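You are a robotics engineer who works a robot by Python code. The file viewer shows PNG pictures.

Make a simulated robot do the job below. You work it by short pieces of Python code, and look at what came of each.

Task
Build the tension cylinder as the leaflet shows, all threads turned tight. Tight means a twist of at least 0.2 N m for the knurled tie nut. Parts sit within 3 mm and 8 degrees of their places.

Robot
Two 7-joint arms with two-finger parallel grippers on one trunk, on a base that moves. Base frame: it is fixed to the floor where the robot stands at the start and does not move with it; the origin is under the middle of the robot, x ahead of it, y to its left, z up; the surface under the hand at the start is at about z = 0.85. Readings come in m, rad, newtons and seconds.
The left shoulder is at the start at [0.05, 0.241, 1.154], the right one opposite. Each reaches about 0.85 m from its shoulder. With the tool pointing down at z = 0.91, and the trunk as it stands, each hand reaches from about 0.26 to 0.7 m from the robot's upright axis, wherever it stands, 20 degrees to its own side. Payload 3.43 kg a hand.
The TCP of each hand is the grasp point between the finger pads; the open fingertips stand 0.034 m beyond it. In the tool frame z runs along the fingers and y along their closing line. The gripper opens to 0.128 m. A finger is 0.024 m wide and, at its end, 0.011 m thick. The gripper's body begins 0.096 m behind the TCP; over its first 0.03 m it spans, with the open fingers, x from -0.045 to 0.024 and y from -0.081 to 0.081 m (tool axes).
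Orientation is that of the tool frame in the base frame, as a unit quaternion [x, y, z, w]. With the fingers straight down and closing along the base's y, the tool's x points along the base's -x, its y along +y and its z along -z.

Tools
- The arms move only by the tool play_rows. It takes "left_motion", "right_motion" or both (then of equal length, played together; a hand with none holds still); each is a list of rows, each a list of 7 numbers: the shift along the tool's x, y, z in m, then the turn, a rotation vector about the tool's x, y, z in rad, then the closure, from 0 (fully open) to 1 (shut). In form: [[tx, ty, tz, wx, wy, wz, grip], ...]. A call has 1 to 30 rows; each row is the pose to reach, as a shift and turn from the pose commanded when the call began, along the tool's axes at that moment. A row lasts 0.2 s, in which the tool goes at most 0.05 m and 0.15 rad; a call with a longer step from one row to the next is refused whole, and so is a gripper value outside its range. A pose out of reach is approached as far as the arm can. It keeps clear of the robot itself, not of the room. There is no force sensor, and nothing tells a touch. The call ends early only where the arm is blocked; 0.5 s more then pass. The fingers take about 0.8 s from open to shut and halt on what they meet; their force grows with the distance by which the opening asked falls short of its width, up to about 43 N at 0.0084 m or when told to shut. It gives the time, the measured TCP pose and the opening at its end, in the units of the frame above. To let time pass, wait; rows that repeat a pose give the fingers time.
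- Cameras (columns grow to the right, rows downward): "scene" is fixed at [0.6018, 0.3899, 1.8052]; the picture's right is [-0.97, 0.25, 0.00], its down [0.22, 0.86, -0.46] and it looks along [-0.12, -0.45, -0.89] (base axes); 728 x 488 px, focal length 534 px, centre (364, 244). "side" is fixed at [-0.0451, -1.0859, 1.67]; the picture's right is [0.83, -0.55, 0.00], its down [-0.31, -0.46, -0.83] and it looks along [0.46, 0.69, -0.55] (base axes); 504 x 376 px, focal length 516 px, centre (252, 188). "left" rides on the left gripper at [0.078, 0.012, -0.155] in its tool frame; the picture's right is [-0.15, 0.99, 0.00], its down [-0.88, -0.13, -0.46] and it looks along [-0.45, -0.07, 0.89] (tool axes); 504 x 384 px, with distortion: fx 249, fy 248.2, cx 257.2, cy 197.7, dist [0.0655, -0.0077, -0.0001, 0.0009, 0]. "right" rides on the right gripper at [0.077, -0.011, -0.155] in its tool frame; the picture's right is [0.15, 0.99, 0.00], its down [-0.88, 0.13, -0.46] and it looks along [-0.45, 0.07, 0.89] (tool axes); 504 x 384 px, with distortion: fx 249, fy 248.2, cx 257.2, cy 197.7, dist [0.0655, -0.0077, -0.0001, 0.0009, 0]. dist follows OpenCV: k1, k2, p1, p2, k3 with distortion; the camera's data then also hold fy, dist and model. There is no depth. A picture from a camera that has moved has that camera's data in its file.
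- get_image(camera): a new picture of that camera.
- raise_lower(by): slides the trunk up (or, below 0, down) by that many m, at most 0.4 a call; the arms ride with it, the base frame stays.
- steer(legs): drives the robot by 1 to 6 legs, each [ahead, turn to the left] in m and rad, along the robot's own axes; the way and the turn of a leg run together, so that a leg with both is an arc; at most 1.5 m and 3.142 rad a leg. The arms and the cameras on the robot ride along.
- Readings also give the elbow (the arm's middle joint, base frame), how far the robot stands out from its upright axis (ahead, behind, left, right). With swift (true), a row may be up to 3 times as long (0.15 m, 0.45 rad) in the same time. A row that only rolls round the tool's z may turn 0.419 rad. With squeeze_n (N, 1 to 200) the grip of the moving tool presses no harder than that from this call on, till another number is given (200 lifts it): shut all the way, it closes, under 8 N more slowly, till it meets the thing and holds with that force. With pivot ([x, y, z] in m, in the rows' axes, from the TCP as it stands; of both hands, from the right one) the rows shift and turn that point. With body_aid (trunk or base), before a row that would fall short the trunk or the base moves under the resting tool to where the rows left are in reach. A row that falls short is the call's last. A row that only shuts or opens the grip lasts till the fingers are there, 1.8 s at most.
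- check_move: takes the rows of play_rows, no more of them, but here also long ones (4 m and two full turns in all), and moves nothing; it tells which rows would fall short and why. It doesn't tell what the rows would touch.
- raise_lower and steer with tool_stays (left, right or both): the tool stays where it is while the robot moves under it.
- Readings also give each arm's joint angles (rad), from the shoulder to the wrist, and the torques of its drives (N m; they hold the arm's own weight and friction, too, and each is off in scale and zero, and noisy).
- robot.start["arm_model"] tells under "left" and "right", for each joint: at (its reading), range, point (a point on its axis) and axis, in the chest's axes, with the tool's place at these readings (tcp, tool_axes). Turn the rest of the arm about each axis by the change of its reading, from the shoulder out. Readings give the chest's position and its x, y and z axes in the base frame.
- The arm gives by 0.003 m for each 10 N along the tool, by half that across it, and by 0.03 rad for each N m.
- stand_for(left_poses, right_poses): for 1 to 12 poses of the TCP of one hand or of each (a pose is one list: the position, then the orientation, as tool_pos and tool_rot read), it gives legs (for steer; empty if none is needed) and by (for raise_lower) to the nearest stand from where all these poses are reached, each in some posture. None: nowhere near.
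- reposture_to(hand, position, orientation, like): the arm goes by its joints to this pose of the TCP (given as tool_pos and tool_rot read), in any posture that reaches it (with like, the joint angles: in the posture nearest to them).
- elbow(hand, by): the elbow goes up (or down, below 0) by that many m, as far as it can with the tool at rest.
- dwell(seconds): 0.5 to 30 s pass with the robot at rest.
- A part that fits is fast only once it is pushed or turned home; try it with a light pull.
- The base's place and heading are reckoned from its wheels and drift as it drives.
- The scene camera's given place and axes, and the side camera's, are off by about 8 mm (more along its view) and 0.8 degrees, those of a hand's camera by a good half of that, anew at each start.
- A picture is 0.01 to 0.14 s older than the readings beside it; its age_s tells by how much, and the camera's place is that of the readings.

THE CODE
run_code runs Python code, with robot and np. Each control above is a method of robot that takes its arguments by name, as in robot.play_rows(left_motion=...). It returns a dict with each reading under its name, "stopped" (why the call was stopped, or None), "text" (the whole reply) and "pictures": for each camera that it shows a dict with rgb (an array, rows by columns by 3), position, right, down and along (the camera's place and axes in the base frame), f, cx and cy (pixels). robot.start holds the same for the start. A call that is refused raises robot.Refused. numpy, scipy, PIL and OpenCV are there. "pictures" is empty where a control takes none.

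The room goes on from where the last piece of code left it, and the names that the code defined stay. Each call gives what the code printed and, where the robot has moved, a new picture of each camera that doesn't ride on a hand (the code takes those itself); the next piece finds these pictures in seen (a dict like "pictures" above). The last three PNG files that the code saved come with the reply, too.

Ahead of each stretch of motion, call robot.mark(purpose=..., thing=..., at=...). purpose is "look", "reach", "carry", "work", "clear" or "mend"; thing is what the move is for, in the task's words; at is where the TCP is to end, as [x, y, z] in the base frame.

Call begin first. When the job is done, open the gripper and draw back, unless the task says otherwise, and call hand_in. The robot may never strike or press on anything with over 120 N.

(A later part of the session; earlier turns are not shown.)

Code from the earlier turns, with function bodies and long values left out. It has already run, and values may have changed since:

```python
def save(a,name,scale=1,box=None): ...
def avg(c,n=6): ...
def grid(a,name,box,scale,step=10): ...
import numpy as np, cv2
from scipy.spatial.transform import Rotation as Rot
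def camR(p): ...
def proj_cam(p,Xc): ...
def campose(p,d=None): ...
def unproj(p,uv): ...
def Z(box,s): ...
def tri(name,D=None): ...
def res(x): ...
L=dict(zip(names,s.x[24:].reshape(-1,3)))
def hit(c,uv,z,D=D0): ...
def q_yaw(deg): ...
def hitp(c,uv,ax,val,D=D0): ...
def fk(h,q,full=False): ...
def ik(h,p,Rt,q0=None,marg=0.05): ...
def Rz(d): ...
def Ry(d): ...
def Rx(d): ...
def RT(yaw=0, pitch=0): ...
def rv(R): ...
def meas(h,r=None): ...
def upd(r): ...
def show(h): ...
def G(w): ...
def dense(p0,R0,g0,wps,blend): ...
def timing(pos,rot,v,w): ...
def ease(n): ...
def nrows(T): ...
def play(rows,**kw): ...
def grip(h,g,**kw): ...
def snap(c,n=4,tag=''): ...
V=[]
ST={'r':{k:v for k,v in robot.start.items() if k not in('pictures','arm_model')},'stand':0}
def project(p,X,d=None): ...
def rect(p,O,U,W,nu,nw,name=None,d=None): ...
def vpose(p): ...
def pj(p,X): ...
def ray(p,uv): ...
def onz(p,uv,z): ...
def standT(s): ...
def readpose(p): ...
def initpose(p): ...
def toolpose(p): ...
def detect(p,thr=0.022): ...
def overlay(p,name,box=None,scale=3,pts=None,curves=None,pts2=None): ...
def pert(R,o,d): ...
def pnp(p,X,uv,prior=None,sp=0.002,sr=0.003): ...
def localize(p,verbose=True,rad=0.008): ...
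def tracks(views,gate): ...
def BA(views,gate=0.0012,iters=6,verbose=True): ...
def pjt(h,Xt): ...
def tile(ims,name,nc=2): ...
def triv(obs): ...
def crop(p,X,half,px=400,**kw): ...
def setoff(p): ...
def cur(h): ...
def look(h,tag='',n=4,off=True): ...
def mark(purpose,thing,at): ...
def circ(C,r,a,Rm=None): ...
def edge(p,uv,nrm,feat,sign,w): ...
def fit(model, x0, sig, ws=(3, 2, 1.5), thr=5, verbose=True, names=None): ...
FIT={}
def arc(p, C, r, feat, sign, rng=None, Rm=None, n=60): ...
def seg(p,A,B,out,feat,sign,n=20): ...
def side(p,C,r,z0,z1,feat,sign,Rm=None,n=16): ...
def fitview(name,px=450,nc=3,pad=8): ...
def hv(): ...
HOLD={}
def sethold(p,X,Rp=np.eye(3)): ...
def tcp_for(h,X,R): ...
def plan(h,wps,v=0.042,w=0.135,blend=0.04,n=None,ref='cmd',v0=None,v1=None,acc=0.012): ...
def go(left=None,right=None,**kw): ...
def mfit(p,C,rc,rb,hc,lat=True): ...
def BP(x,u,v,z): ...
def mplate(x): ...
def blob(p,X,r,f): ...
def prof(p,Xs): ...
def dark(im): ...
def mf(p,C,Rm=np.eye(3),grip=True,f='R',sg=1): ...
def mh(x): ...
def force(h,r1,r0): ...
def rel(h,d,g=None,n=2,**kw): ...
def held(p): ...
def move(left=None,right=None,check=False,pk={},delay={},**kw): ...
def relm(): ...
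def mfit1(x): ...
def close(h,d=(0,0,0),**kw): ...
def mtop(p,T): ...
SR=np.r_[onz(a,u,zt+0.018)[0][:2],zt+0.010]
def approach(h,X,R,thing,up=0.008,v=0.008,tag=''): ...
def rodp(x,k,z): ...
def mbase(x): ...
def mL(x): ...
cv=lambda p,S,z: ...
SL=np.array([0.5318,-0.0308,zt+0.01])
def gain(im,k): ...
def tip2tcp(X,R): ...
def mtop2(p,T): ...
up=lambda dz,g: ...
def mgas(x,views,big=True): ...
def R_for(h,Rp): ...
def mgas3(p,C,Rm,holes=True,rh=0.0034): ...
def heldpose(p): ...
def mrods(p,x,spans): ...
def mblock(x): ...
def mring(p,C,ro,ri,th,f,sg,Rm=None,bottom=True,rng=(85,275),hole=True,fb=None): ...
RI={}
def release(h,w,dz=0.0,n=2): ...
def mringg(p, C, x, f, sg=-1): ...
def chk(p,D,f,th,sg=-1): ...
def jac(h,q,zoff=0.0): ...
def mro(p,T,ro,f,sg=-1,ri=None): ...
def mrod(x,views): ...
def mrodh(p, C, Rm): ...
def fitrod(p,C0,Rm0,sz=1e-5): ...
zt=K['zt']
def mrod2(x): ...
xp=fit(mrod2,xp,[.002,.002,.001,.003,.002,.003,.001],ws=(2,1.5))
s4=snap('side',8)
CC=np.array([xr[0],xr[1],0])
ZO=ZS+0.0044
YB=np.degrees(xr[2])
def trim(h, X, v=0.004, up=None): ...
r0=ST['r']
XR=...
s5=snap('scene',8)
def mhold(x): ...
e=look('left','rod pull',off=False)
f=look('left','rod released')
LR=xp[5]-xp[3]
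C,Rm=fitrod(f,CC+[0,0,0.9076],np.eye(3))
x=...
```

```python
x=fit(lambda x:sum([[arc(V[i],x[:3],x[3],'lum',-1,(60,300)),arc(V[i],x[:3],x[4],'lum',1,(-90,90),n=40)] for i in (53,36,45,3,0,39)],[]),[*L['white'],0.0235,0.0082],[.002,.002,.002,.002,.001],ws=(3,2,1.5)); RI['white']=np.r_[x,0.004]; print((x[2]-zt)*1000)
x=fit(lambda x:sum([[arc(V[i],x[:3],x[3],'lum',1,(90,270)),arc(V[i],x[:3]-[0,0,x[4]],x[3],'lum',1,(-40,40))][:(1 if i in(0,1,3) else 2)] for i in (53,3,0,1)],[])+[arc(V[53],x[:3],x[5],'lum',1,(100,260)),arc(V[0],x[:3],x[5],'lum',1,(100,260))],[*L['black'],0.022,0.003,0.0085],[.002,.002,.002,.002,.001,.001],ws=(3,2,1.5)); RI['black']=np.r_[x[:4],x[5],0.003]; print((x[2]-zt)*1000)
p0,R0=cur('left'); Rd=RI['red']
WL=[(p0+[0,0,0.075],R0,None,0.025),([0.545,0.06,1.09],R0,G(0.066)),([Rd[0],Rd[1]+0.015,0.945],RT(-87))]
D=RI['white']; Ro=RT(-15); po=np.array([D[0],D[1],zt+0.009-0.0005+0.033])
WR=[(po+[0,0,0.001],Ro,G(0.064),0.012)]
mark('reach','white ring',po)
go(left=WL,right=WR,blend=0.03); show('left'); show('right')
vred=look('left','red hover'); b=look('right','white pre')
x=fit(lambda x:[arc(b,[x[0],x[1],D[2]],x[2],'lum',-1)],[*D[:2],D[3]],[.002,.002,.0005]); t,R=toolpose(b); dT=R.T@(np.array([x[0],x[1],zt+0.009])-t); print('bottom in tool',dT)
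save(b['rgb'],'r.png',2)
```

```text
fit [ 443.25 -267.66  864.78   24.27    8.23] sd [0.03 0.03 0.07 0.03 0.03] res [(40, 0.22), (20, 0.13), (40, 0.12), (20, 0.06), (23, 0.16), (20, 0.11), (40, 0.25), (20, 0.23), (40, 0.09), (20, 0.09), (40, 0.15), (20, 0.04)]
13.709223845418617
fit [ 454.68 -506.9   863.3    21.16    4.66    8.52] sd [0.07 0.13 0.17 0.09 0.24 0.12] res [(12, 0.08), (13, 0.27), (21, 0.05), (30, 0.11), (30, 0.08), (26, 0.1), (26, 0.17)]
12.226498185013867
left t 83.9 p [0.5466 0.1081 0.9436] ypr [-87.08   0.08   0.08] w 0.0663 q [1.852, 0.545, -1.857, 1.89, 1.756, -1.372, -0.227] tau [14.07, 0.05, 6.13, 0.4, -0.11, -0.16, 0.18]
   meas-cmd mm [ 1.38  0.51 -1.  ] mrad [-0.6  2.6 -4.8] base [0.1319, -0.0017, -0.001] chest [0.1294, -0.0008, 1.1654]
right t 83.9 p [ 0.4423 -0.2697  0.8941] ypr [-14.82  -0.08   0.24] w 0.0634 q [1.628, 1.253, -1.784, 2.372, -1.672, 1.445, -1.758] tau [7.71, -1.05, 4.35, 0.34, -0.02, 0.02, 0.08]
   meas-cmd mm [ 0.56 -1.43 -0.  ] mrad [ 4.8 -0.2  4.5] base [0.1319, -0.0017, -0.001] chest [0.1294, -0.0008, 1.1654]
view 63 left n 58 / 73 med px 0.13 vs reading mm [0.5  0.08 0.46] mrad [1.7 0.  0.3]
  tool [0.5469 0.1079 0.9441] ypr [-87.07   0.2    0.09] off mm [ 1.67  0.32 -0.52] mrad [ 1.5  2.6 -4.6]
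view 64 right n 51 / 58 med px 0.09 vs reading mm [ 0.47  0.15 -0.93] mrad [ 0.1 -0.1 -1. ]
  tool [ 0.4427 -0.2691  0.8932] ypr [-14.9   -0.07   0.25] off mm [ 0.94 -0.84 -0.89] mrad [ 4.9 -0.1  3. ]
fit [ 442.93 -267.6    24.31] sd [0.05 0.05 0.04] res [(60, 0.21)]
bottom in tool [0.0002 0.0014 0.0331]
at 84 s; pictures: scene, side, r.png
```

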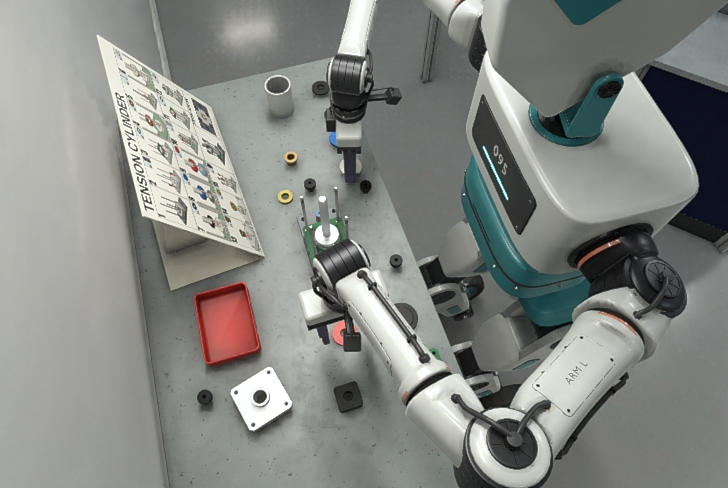

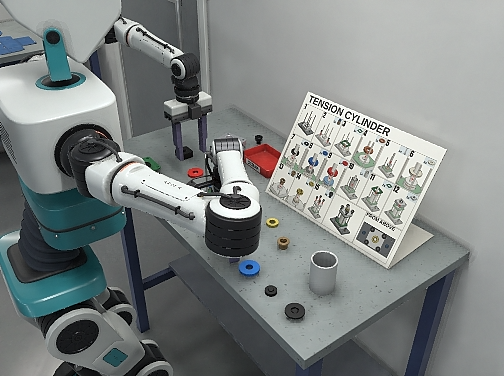

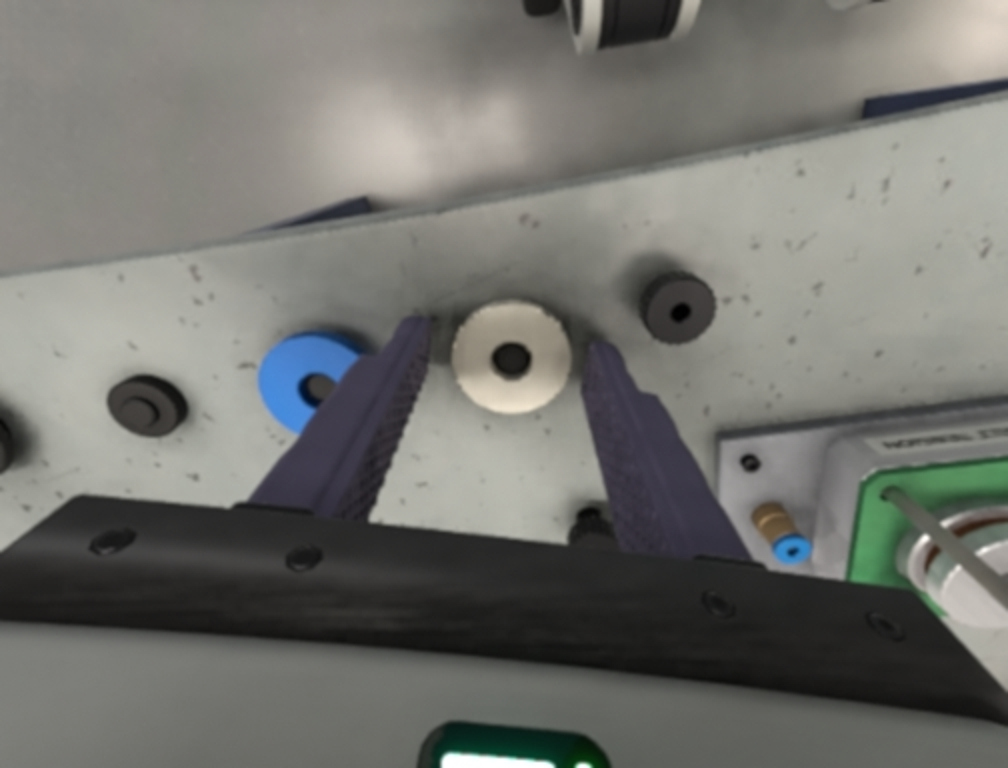

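```python
def ring_up(h,name,D,f,sg,zb,dyaw,dT,zwant=0.0334):
    close(h,[dT[0]*0.8,dT[1]*0.9,dT[2]-zwant])
    g=look(h,name+' grip'); th=D[2]-zb
    x=fit(lambda x:[arc(g,[x[0],x[1],D[2]],D[3],f,sg,(122,238)),arc(g,[x[0],x[1],D[2]],D[4],f,-sg,(-90,90),n=40),arc(g,[x[0],x[1],D[2]-(0 if f=='lum' and sg<0 else min(th,D[5]))],D[3],f,sg,(-58,58))],D[:2],[.002,.002])
    print('shift',np.round((x-D[:2])*1000,2)); sethold(g,[x[0],x[1],zb]); t,R=toolpose(g)
    assert abs(ST['r'][h+'_gripper_width']-2*D[3])<0.004
    return g,t,R,R_for(h,Rz(dyaw))
RTOP=CC+[0,0.0003,1.0385]
def ring_carry(h,name,t,R,Rs,via):
    hov=tcp_for(h,RTOP+Rs[:,0]*0.005+[0,0,0.012],Rs); side_=np.r_[via[:2]-hov[:2],0]; side_/=np.linalg.norm(side_)
    W=[(t+[0,0,0.035],R,None,0.02),(via,Rs),(hov+side_*0.015+[0,0,0.025],Rs),(hov,Rs,None,0.012)]
    mark('carry',name+' ring',hov); go(**{h:W},blend=0.04)
    a=look(h,name+' hover'); print(held(a)-RTOP); return a
g,t,R,Rs=ring_up('right','white',D,'lum',-1,zt+0.009,YB+15,dT); vwg=g
a=ring_carry('right','white',t,R,Rs,np.array([0.485,-0.22,1.10]))
save(a['rgb'],'r.png',2); crop(a,held(a),0.035,800,curves=[pj(a,circ(RTOP,0.0059,np.linspace(0,6.3,40)))]).save('a.png')
```

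```text
width 0.0462 t 85.1
view 65 right n 50 / 55 med px 0.08 vs reading mm [ 0.08  0.45 -0.16] mrad [-0.3 -0.1 -0.3]
  tool [ 0.4431 -0.267   0.8931] ypr [-14.84  -0.06  -0.2 ] off mm [ 1.19  0.04 -1.27] mrad [-2.6  2.2  4.1]
fit [ 443.24 -267.18] sd [0.05 0.06] res [(19, 0.11), (20, 0.18), (19, 0.61)]
shift [-0.02  0.47]
hold [-0.0001 -0.      0.033 ]
view 66 right n 132 / 143 med px 0.13 vs reading mm [-0.33  0.39 -0.69] mrad [ 0.6 -0.8 -0.4]
  tool [ 0.5294 -0.0939  1.0837] ypr [2.64 0.02 0.04] off mm [ 0.79 -0.77 -1.04] mrad [ 1.6  3.8 -1.4]
[-0.0054 -0.0009  0.0122]
at 88 s; pictures: scene, side, r.png, a.png
```

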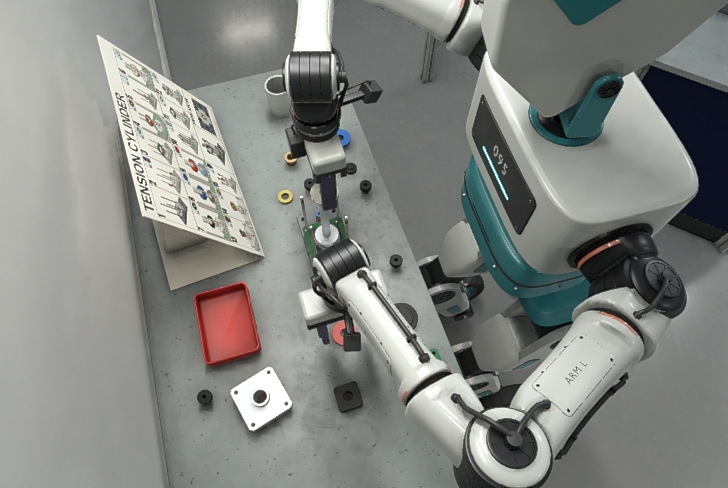

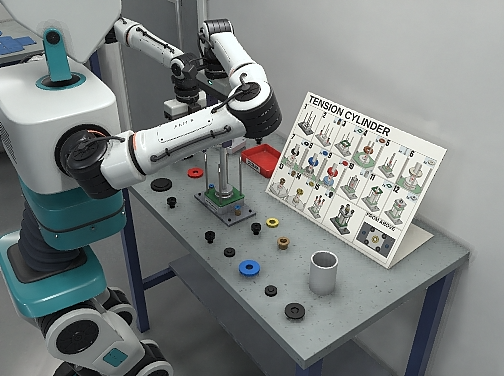

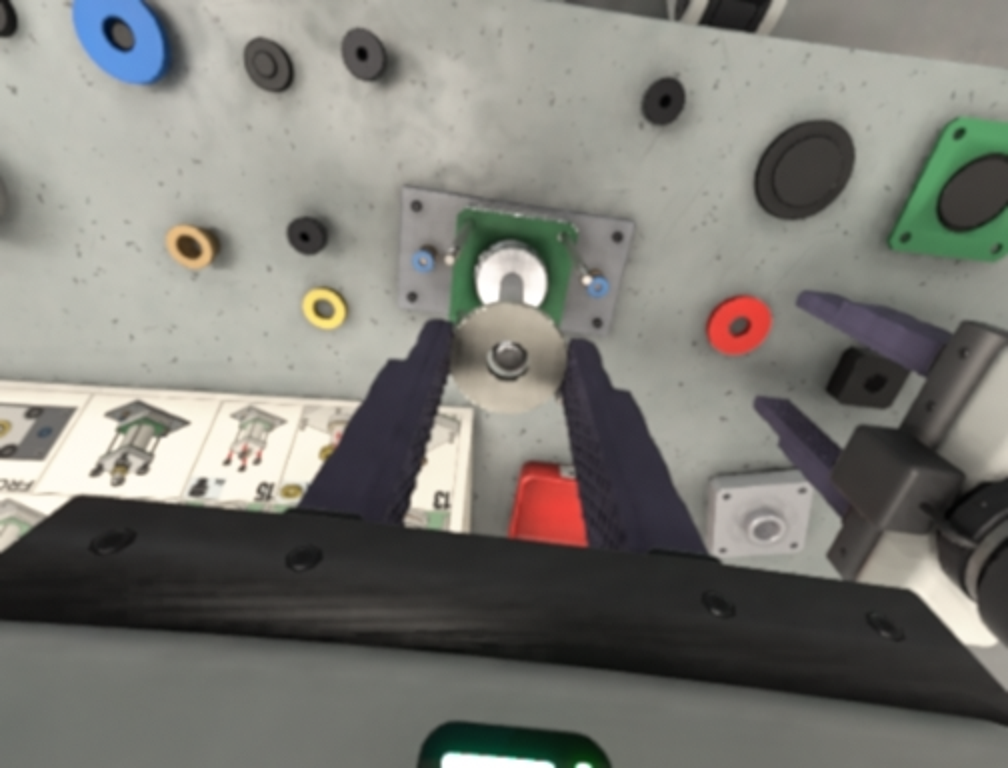

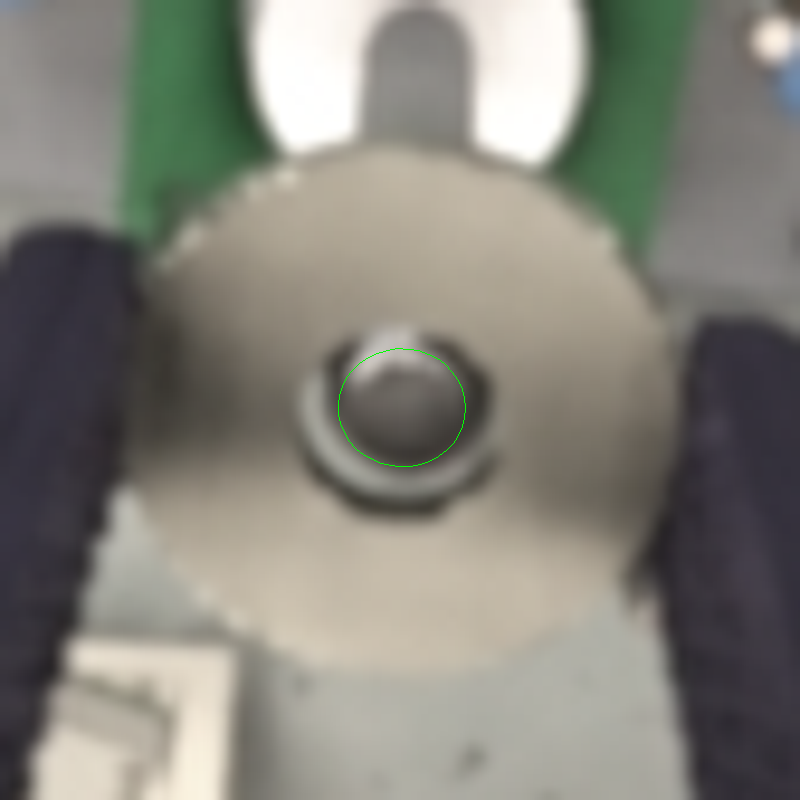

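```python
def thread_on(h,X,name,gap=0.003,depth=0.008,tol=0.0014):
    # X: where the held point is when it is level with the pin's top
    trim(h,X+[0,0,gap],v=0.006,up=0.004); b=look(h,name+' near'); e=held(b)-X; print('near err',np.round(e*1000,2)); r0=ST['r']
    if np.hypot(*e[:2])>tol:
        trim(h,X+[0.3*e[0],0.3*e[1],gap*0.6],v=0.004); b=look(h,name+' near2'); e=held(b)-X; print('near err',np.round(e*1000,2)); r0=ST['r']
        assert np.hypot(*e[:2])<tol
    k=0.3*np.r_[e[:2],0]
    trim(h,X+k+[0,0,-depth],v=0.004,up=depth+min(0.001,e[2]*0.5)); c=look(h,name+' on',off=False); F=force(h,ST['r'],r0); e=held(c)-X+[0,0,depth]
    print('on err',np.round(e*1000,2),'F',np.round(F,1)); ok=e[2]<0.0018 and F[2]<4.5
    if ok: setoff(c)
    return ok,b,c,r0
mark('carry','white ring',tcp_for('right',CC+[0,0,0.9106],Rs))
ok,b,c,r0=thread_on('right',RTOP,'white')
tile([crop(p,held(p),0.035,650,curves=[pj(p,circ(RTOP,0.0059,np.linspace(0,6.3,40)))]) for p in (b,c)],'a.png')
```

```text
view 67 right n 133 / 150 med px 0.13 vs reading mm [-0.44 -0.33 -0.43] mrad [ 1.1 -0.5  0.8]
  tool [ 0.535  -0.0928  1.0748] ypr [2.63 0.06 0.14] off mm [ 0.89 -0.58 -0.71] mrad [ 3.2  4.6 -1.6]
near err [0.07 0.24 3.32]
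view 68 right n 131 / 145 med px 0.11 vs reading mm [ 0.01 -0.6  -0.27] mrad [ 0.9 -1.3  0.4]
on err [ 0.26  0.28 -0.23] F [ 0.2  0.6 -0.2]
  tool [ 0.5351 -0.0927  1.0633] ypr [2.65 0.04 0.06] off mm [ 1.12 -0.33 -0.94] mrad [ 1.8  4.1 -1.1]
at 90 s; pictures: scene, side, a.png
```

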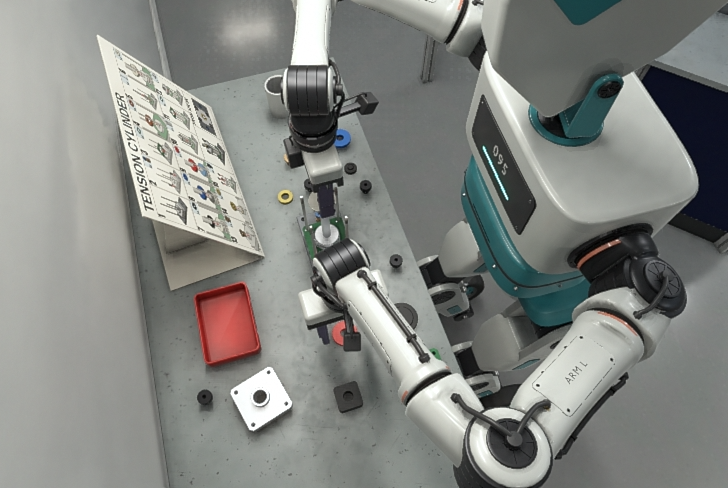

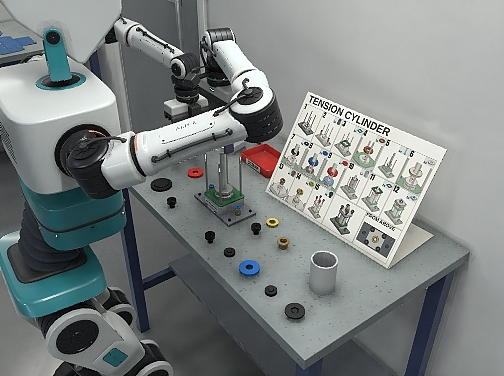

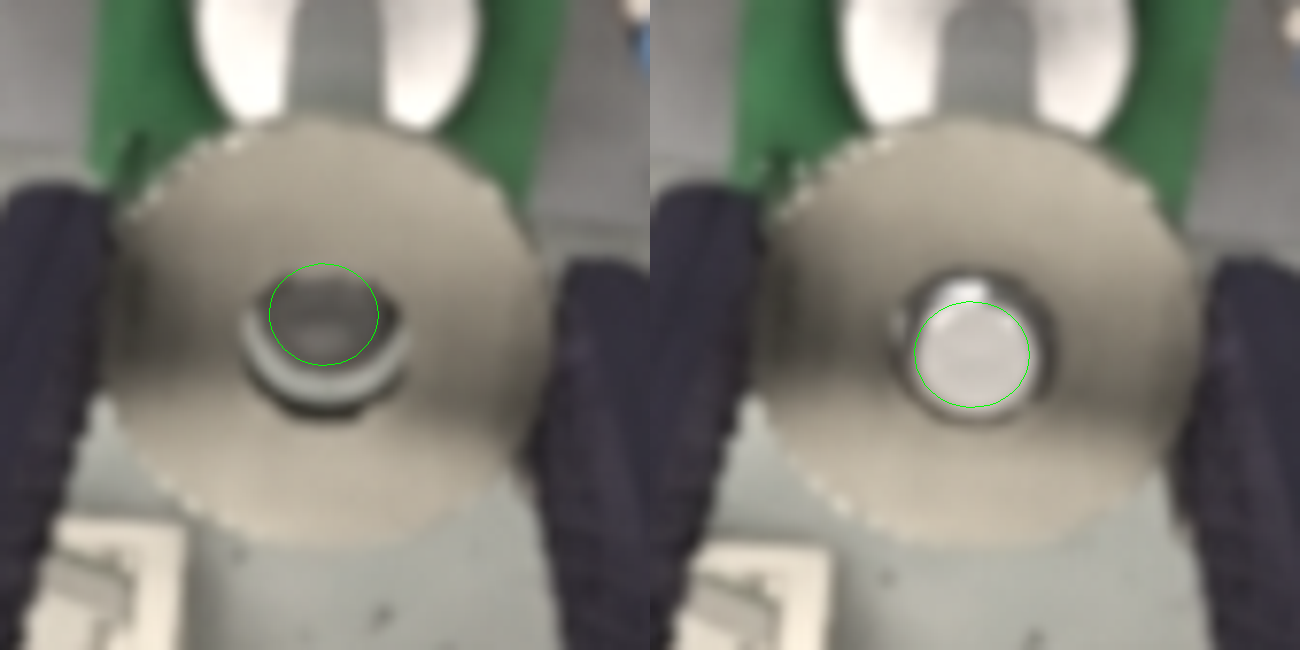

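```python
ZC=0.9076
def slide(h,X,r0,name,v=0.016):
    t,R=cur(h); d=np.array(X)-(t+R@HOLD[h][0])
    go(**{h:[(t+d*[1,1,0.85],R,None,v),(t+d,R,None,0.006)]},v=v)
    p=look(h,name+' down',off=False); F=force(h,ST['r'],r0); print('down err',np.round((held(p)-X)*1000,2),'F',np.round(F,1)); return p,F
d,F=slide('right',CC+[0,0,ZC+0.0032],r0,'white')
if abs(held(d)[2]-ZC-0.0032)<0.002:
    mark('clear','white ring',cur('right')[0]+[0,0,0.14]); release('right',0.06); e=look('right','white released')
    tile([crop(p,CC+[0,0,ZC+0.005],0.04,700,curves=[pj(p,circ(CC+[0,0,ZC+0.0047],0.0242,np.linspace(0,6.3,60)))]) for p in (d,e)],'a.png')
```

```text
view 69 right n 102 / 112 med px 0.11 vs reading mm [-0.73  0.12 -0.91] mrad [ 0.6 -0.4  0.7]
down err [-0.22 -0.59  0.16] F [1.2 0.1 0. ]
open 0.0599
view 70 right n 97 / 102 med px 0.11 vs reading mm [-0.65  0.13 -0.86] mrad [ 0.5 -0.3  0.8]
  tool [ 0.5345 -0.0938  0.9439] ypr [ 2.6  -0.24 -0.09] off mm [ 0.74 -0.83 -0.82] mrad [-0.4 -0.9 -2.1]
at 93 s; pictures: scene, side, a.png
```

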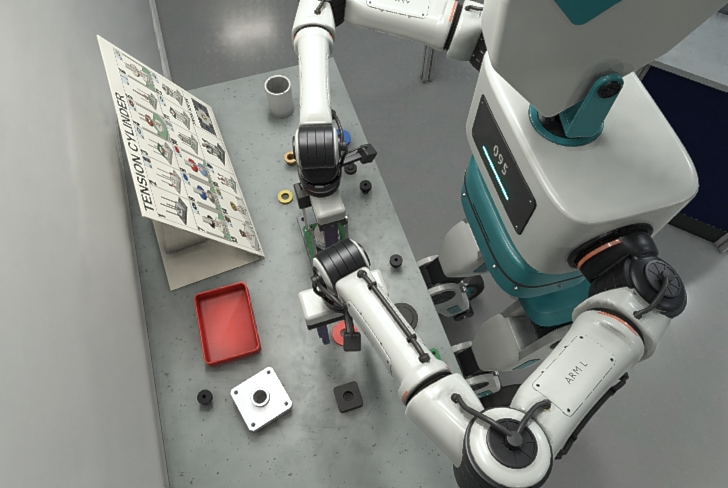

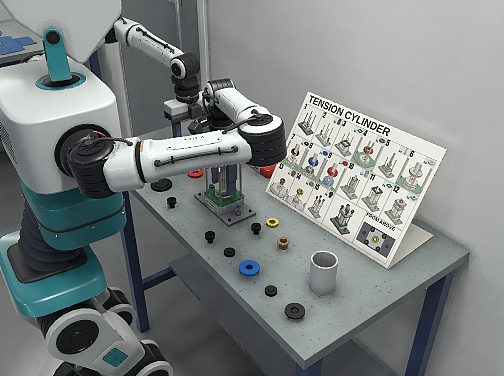

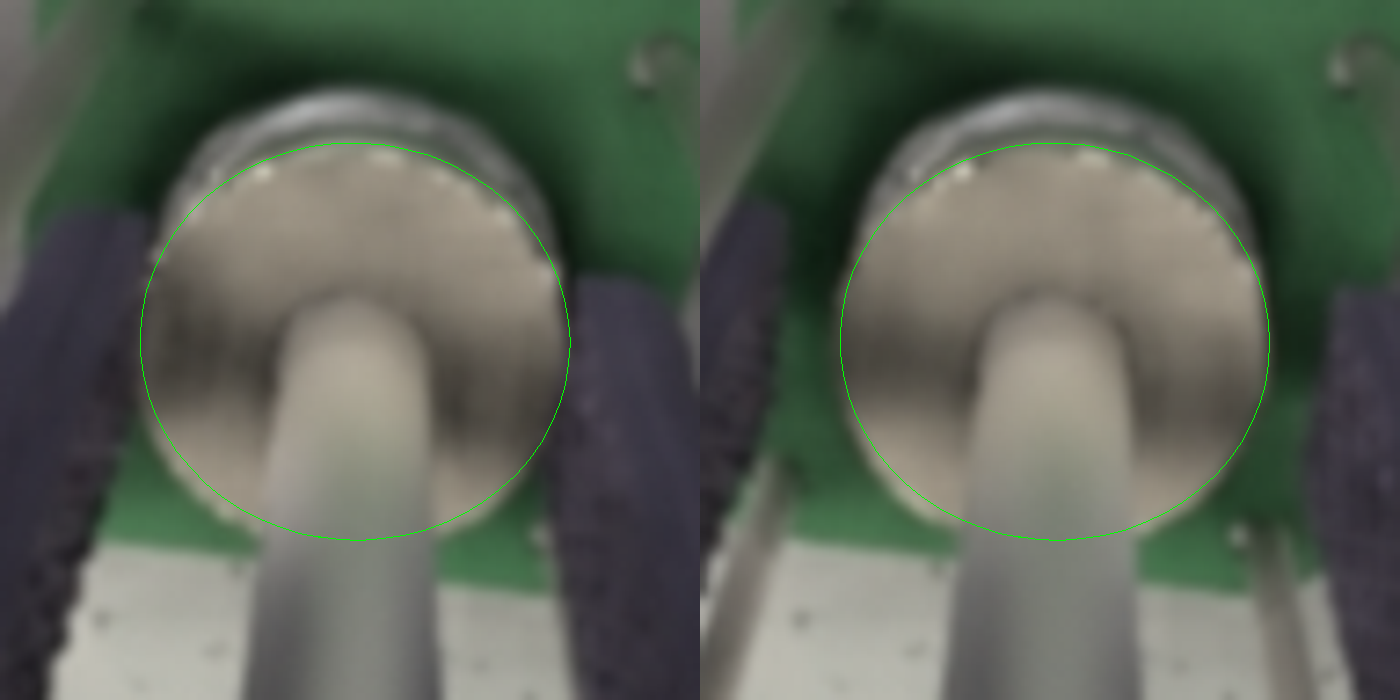

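```python
s6=snap('side',8); initpose(s6); l6=look('left','peek',off=False)
for p in (d,e):
    x=fit(lambda x:[arc(p,[x[0],x[1],ZC+0.0047],0.0242,'lum',-1,(95,150)),arc(p,[x[0],x[1],ZC+0.0047],0.0242,'lum',-1,(210,265))],CC[:2],[.002,.002]); print((x-CC[:2])*1000)
df=np.abs(d['rgb'].astype(float)-e['rgb']).mean(2); 
u=pj(e,CC+[0,0,ZC])[0].astype(int)
A_=d['rgb'].astype(np.float32).mean(2)[u[1]-32:u[1]+32,u[0]-20:u[0]+20]; B_=e['rgb'].astype(np.float32).mean(2)[u[1]-32:u[1]+32,u[0]-20:u[0]+20]
print(cv2.phaseCorrelate(A_,B_), d['age_s'],e['age_s'])
cs=lambda p,zs:[pj(p,circ(CC+[0,0,z],0.0238,np.linspace(0,6.3,60))) for z in zs]
tile([crop(s6,CC+[0,0,ZC],0.045,700),crop(s6,CC+[0,0,ZC],0.045,700,curves=cs(s6,[ZC+0.0047])),crop(V[64],CC+[0,0,ZC],0.04,700,curves=cs(V[64],[ZC])),crop(V[66],CC+[0,0,ZC],0.04,700,curves=cs(V[66],[ZC]))],'a.png')
```

```text
view 72 left n 57 / 70 med px 0.13 vs reading mm [-0.9   0.46 -0.15] mrad [ 2.   1.1 -0.5]
fit [537.3  -93.61] sd [0.11 0.09] res [(9, 0.1), (8, 0.21)]
[ 2.3118 -0.2998]
fit [536.89 -93.5 ] sd [0.11 0.08] res [(8, 0.15), (8, 0.13)]
[ 1.9003 -0.1969]
((-0.10504881957895407, 0.004285346735947826), 0.9394778801128268) 0.018 0.034
at 93 s; pictures: a.png
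```

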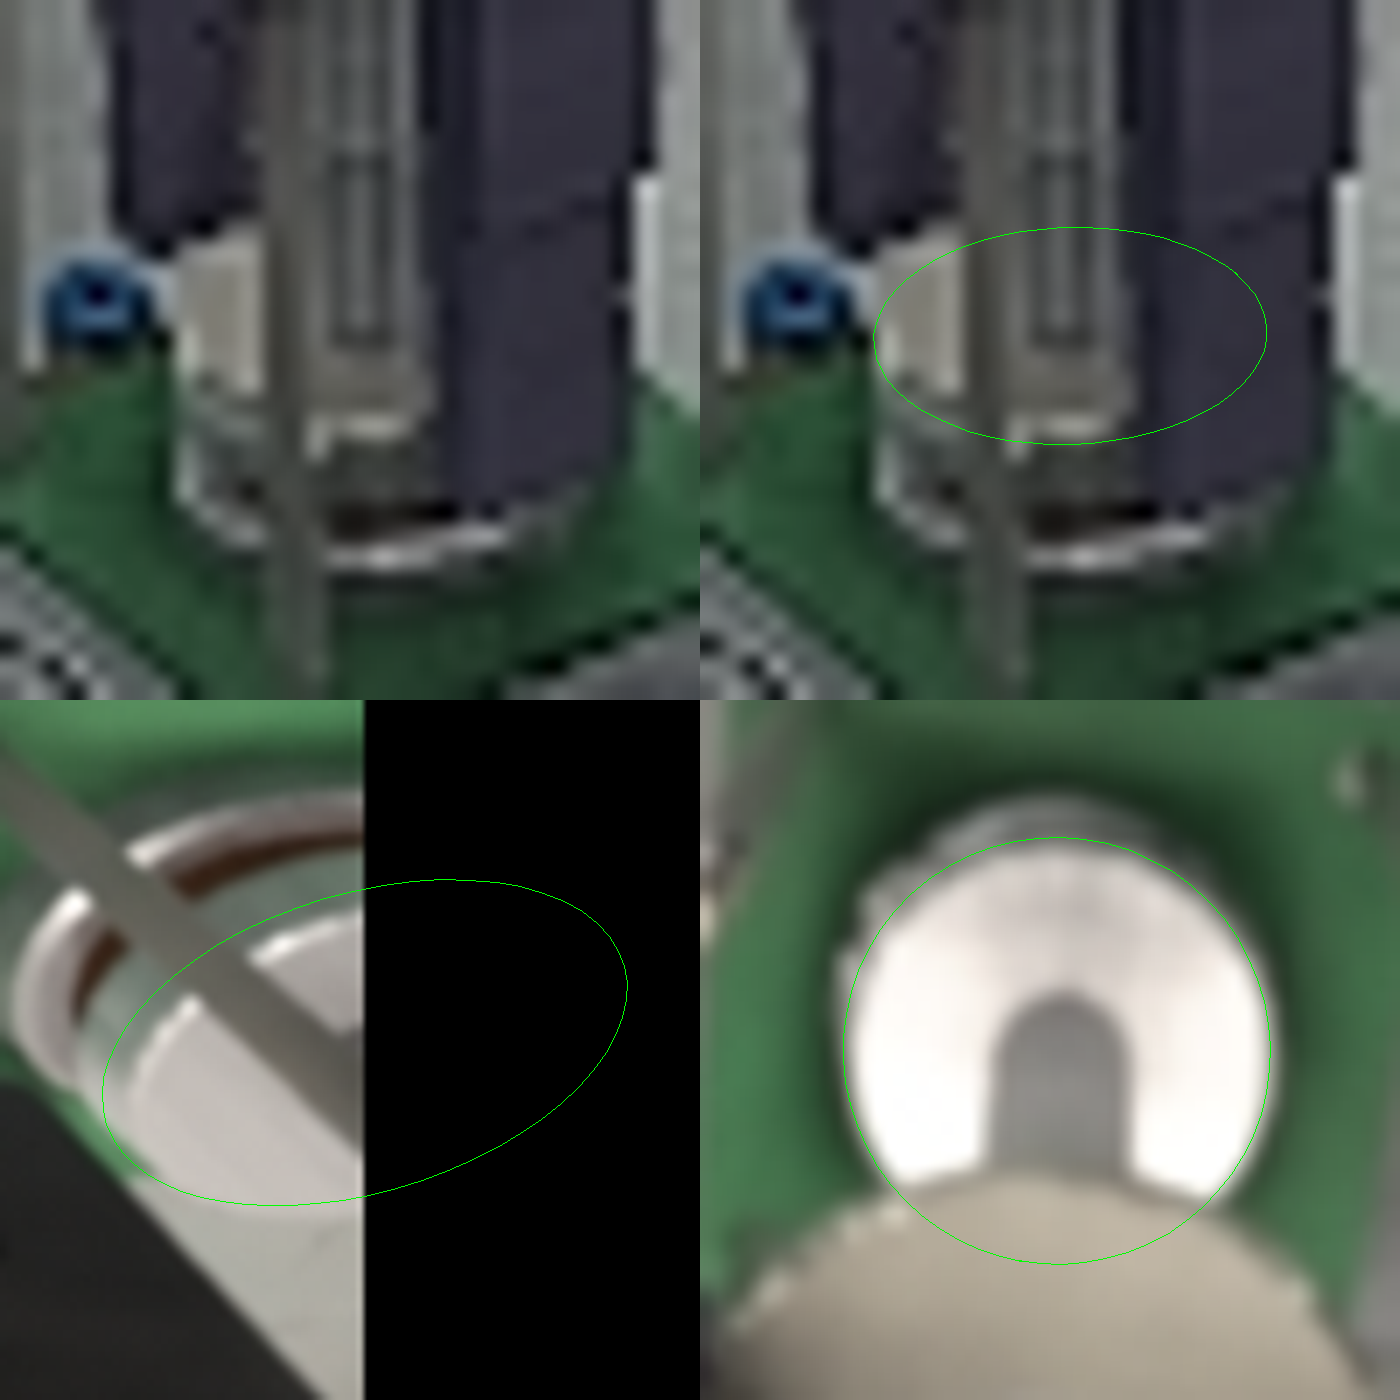

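```python
x=fit(lambda x:[arc(V[i],CC+[0,0,x[0]],x[1],'lum',-1,(-75,-25)) for i in (64,65)]+[arc(V[i],CC+[0,0,x[0]],x[1],'lum',-1,(5,25)) for i in (64,65)]+[arc(V[i],CC+[0,0,x[0]],x[1],'lum',-1,(-110,110)) for i in (66,67,62)]+[arc(V[i],CC+[0,0,x[0]],0.00785,'lum',1,(-80,80)) for i in (66,67,62)],[0.9103,0.023],[.003,.001],ws=(2,1.5)); fitview('a.png',450)
ZC=x[0]; ZW=0.9108+0.0047
def ring_reach(h,name,D,yaw,zb,wopen,lift=0.135,via=None,other={}):
    p0,R0=cur(h); Ro=RT(yaw); po=np.array([D[0],D[1],zb+0.0334])
    W=[(p0+[0,0,lift],R0,None,0.03),(via,RT(yaw*0.6),G(wopen)),(po+[0,0,0.05],Ro),(po+[0,0,0.022],Ro,None,0.02)]
    mark('reach',name+' ring',po); go(**{h:W},**other,blend=0.03)
    return look(h,name+' hover'),po,Ro
if abs(ZC-0.9105)<0.0015:
    D=RI['black']; vb,po,Ro=ring_reach('right','black',D,-35,zt+0.009,0.06,via=np.array([0.48,-0.30,1.07])); show('right'); save(vb['rgb'],'r.png',2)
```

```text
fit [909.59  23.22] sd [0.08 0.04] res [(3, 0.01), (3, 0.06), (35, 0.43), (33, 0.5), (36, 0.17), (26, 0.25), (26, 0.45), (26, 0.5)]
view 73 right n 59 / 79 med px 0.16 vs reading mm [-0.02  0.51 -0.44] mrad [-1.6 -1.6 -0.7]
  tool [ 0.4544 -0.5055  0.9163] ypr [-34.93   0.15  -0.26] off mm [0.46 0.53 0.04] mrad [-2.6  3.8 -0.9]
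right t 97.2 p [ 0.4545 -0.5056  0.9162] ypr [-34.91   0.26  -0.32] w 0.0599 q [1.689, 1.707, -1.712, 1.923, -1.593, 1.56, -2.314] tau [5.23, -1.0, 5.73, 0.3, -0.05, 0.01, 0.15]
   meas-cmd mm [ 0.56  0.47 -0.09] mrad [-2.5  6.1 -0.6] base [0.1319, -0.0018, -0.001] chest [0.1317, -0.0013, 1.1632]
at 97 s; pictures: scene, side, a.png, r.png
```

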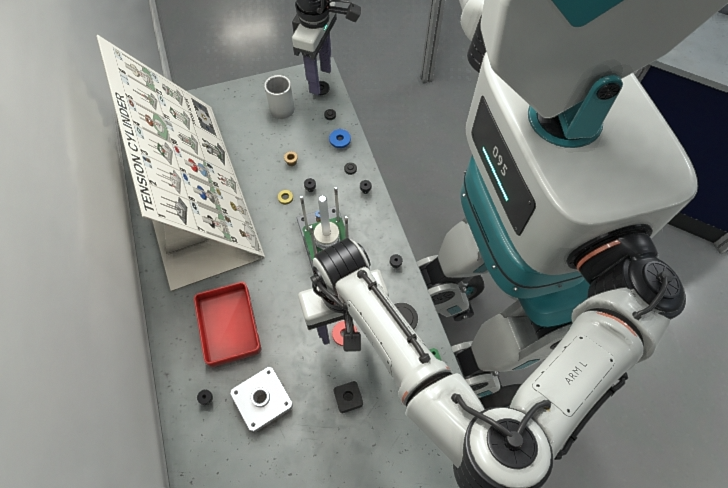

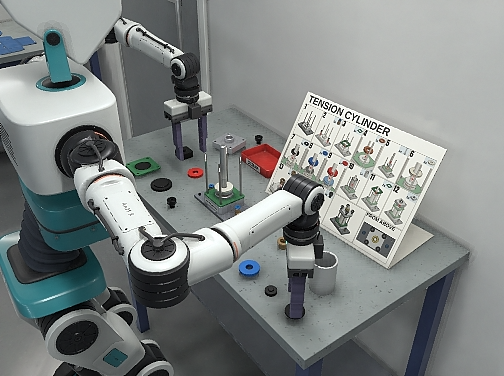

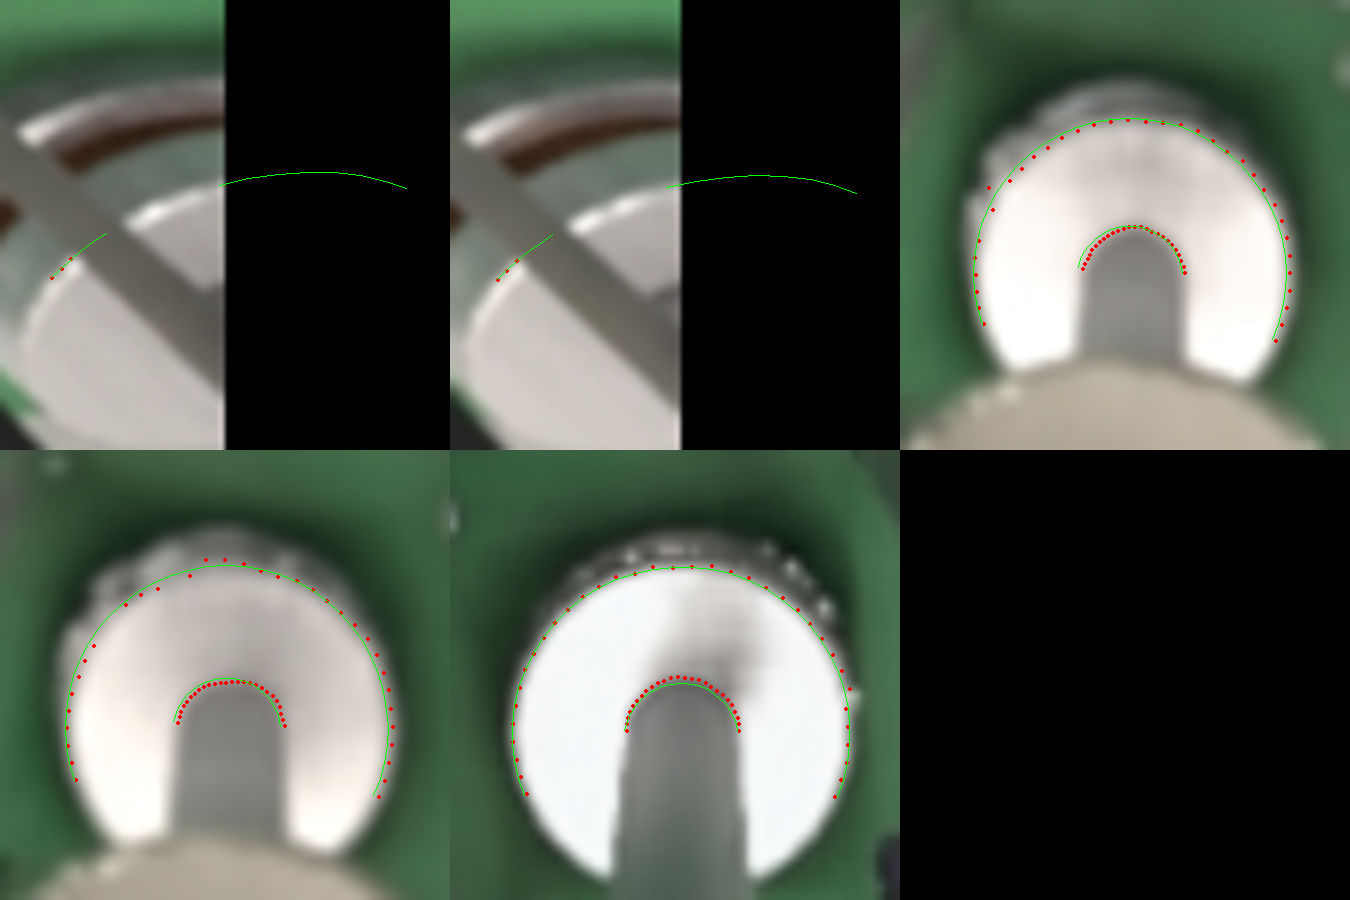

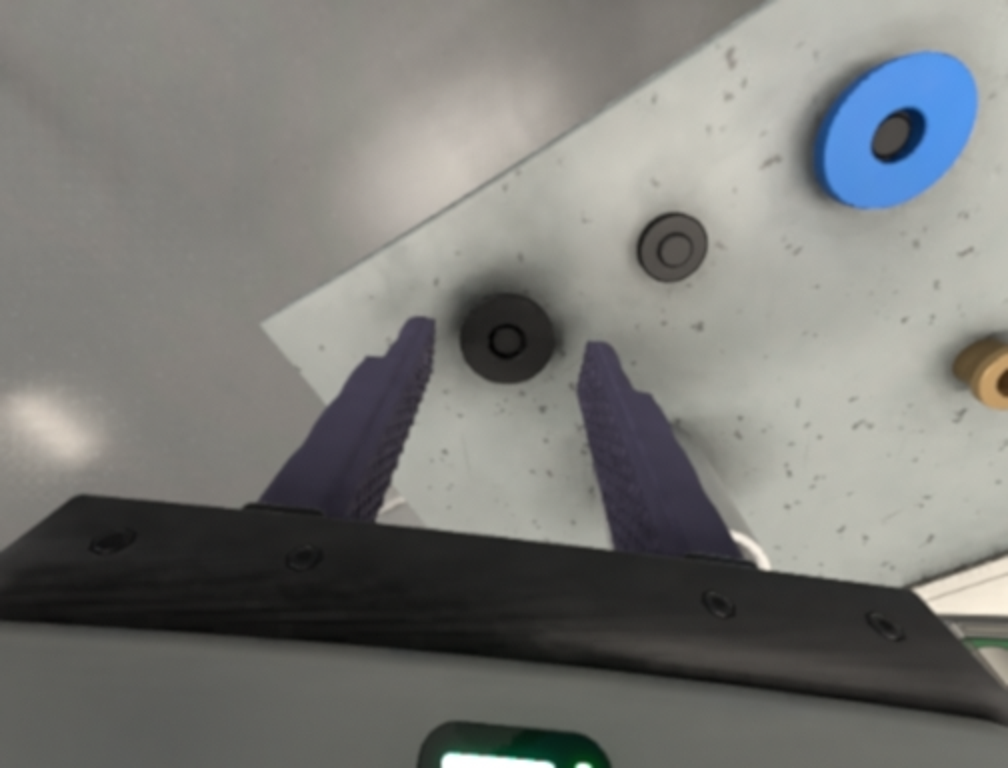

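```python
s7=snap('side',8); initpose(s7)
x=fit(lambda x:[arc(V[i],x[:3],x[3],'lum',1,(80,280)) for i in (53,3,0,1,73,36)][:5]+[arc(vb,x[:3],x[4],'lum',1,(100,260)),arc(V[53],x[:3],x[4],'lum',1,(100,260))],D[:5],[.002,.002,.002,.002,.001],ws=(2,1.5),thr=2); D=RI['black']=np.r_[x,0.003]; print((x[2]-zt)*1000)
po=np.array([D[0],D[1],zt+0.009+0.0330])
go(right=[(po,Ro)],v=0.01)
b=look('right','black pre'); x=fit(lambda x:[arc(b,[x[0],x[1],D[2]],D[3],'lum',1,(60,300))],D[:2],[.002,.002],thr=2); t,R=toolpose(b); dT=R.T@(np.array([x[0],x[1],zt+0.009])-t); print('bottom in tool',dT)
tile([fitview(None,700)[0],crop(s7,CC+[0,0,ZC],0.045,700,curves=cs(s7,[ZW]))],'a.png')
```

```text
fit [ 454.66 -506.9   863.3    21.25    8.47] sd [0.05 0.06 0.1  0.05 0.07] res [(14, 0.05), (24, 0.08), (33, 0.13), (33, 0.06), (31, 0.08), (26, 0.1), (26, 0.07)]
12.221797082261897
view 75 right n 47 / 60 med px 0.19 vs reading mm [ 0.13  1.07 -0.23] mrad [-1.6 -1.  -0.9]
  tool [ 0.4559 -0.507   0.893 ] ypr [-34.95  -0.27  -0.01] off mm [ 1.71  0.43 -0.05] mrad [-5.5  0.1  0. ]
fit [ 454.75 -507.03] sd [0.06 0.06] res [(31, 0.08)]
bottom in tool [ 0.0011 -0.0007  0.0329]
at 98 s; pictures: scene, side, a.png
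```

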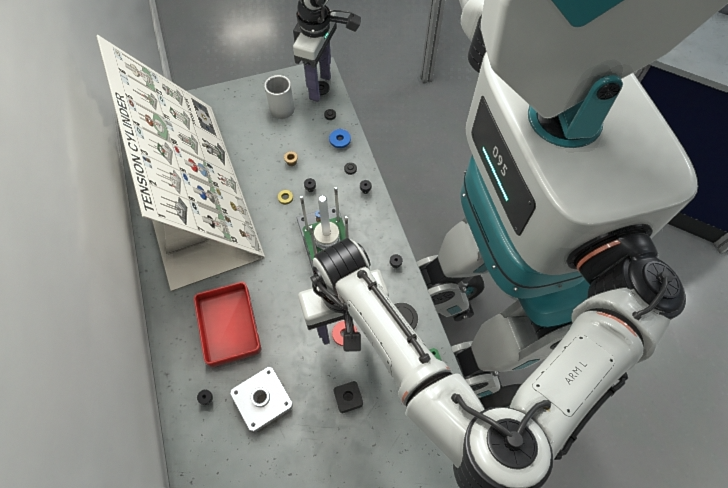

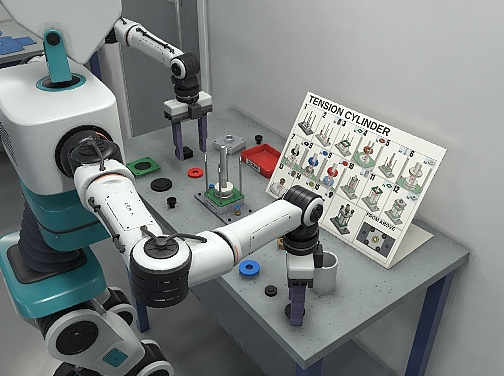

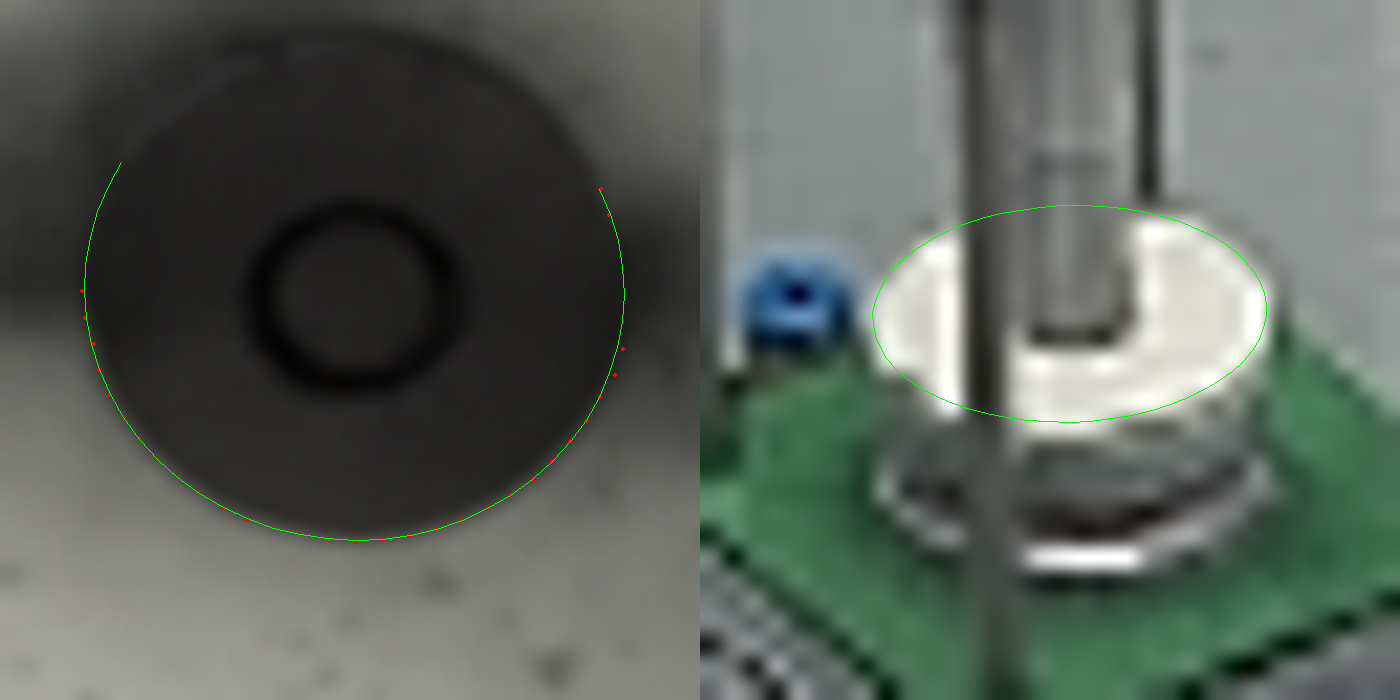

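```python
close('right',[dT[0]*0.8,dT[1]*0.9,dT[2]-0.0332])
g=look('right','black grip')
x=fit(lambda x:[arc(g,[x[0],x[1],D[2]],D[3],'lum',1,(120,240)),arc(g,[x[0],x[1],D[2]],D[4],'lum',1,None,n=40)],D[:2],[.002,.002],ws=(2,1.5),thr=1.5); print('shift',(x-D[:2])*1000); fitview('b.png',500)
sethold(g,[x[0],x[1],zt+0.009]); t,R=toolpose(g); Rs=R_for('right',Rz(YB+35))
assert 0.039<ST['r']['right_gripper_width']<0.0435 and abs(HOLD['right'][0][1])<0.0006
a=ring_carry('right','black',t,R,Rs,np.array([0.49,-0.27,1.10]))
C0=held(a)+[0,0,D[2]-zt-0.009]; x=fit(lambda x:[arc(a,C0+[x[0],x[1],0],D[3],'lum',1,(125,235)),arc(a,C0+[x[0],x[1],0],D[4],'lum',-1,(-70,70),n=40)],[0,0],[.002,.002],ws=(2,1.5))
crop(a,held(a),0.035,800,curves=[pj(a,circ(RTOP,0.0059,np.linspace(0,6.3,40)))]+[e_[1] for e_ in FIT['E']]).save('a.png')
```

```text
width 0.041 t 99.8
view 76 right n 47 / 60 med px 0.13 vs reading mm [-0.07  1.   -0.45] mrad [-1.3 -0.5 -0.6]
  tool [ 0.4544 -0.5077  0.8927] ypr [-34.95  -0.27   0.01] off mm [ 1.28 -0.26 -0.61] mrad [-5.1 -0.2 -0. ]
fit [ 454.44 -507.65] sd [0.05 0.04] res [(20, 0.12), (40, 0.13)]
shift [-0.2244 -0.7425]
hold [0.0002 0.     0.0326]
view 77 right n 128 / 147 med px 0.13 vs reading mm [-0.07  0.26 -0.14] mrad [0.4 0.4 1.6]
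  tool [ 0.5291 -0.0932  1.0823] ypr [ 2.97 -0.19  0.13] off mm [ 0.33 -0.12 -1.45] mrad [-3.2  1.3  2.2]
[-0.006  -0.      0.0111]
fit [-0.04  0.06] sd [0.06 0.1 ] res [(18, 0.08), (10, 0.4)]
at 104 s; pictures: scene, side, b.png, a.png
```

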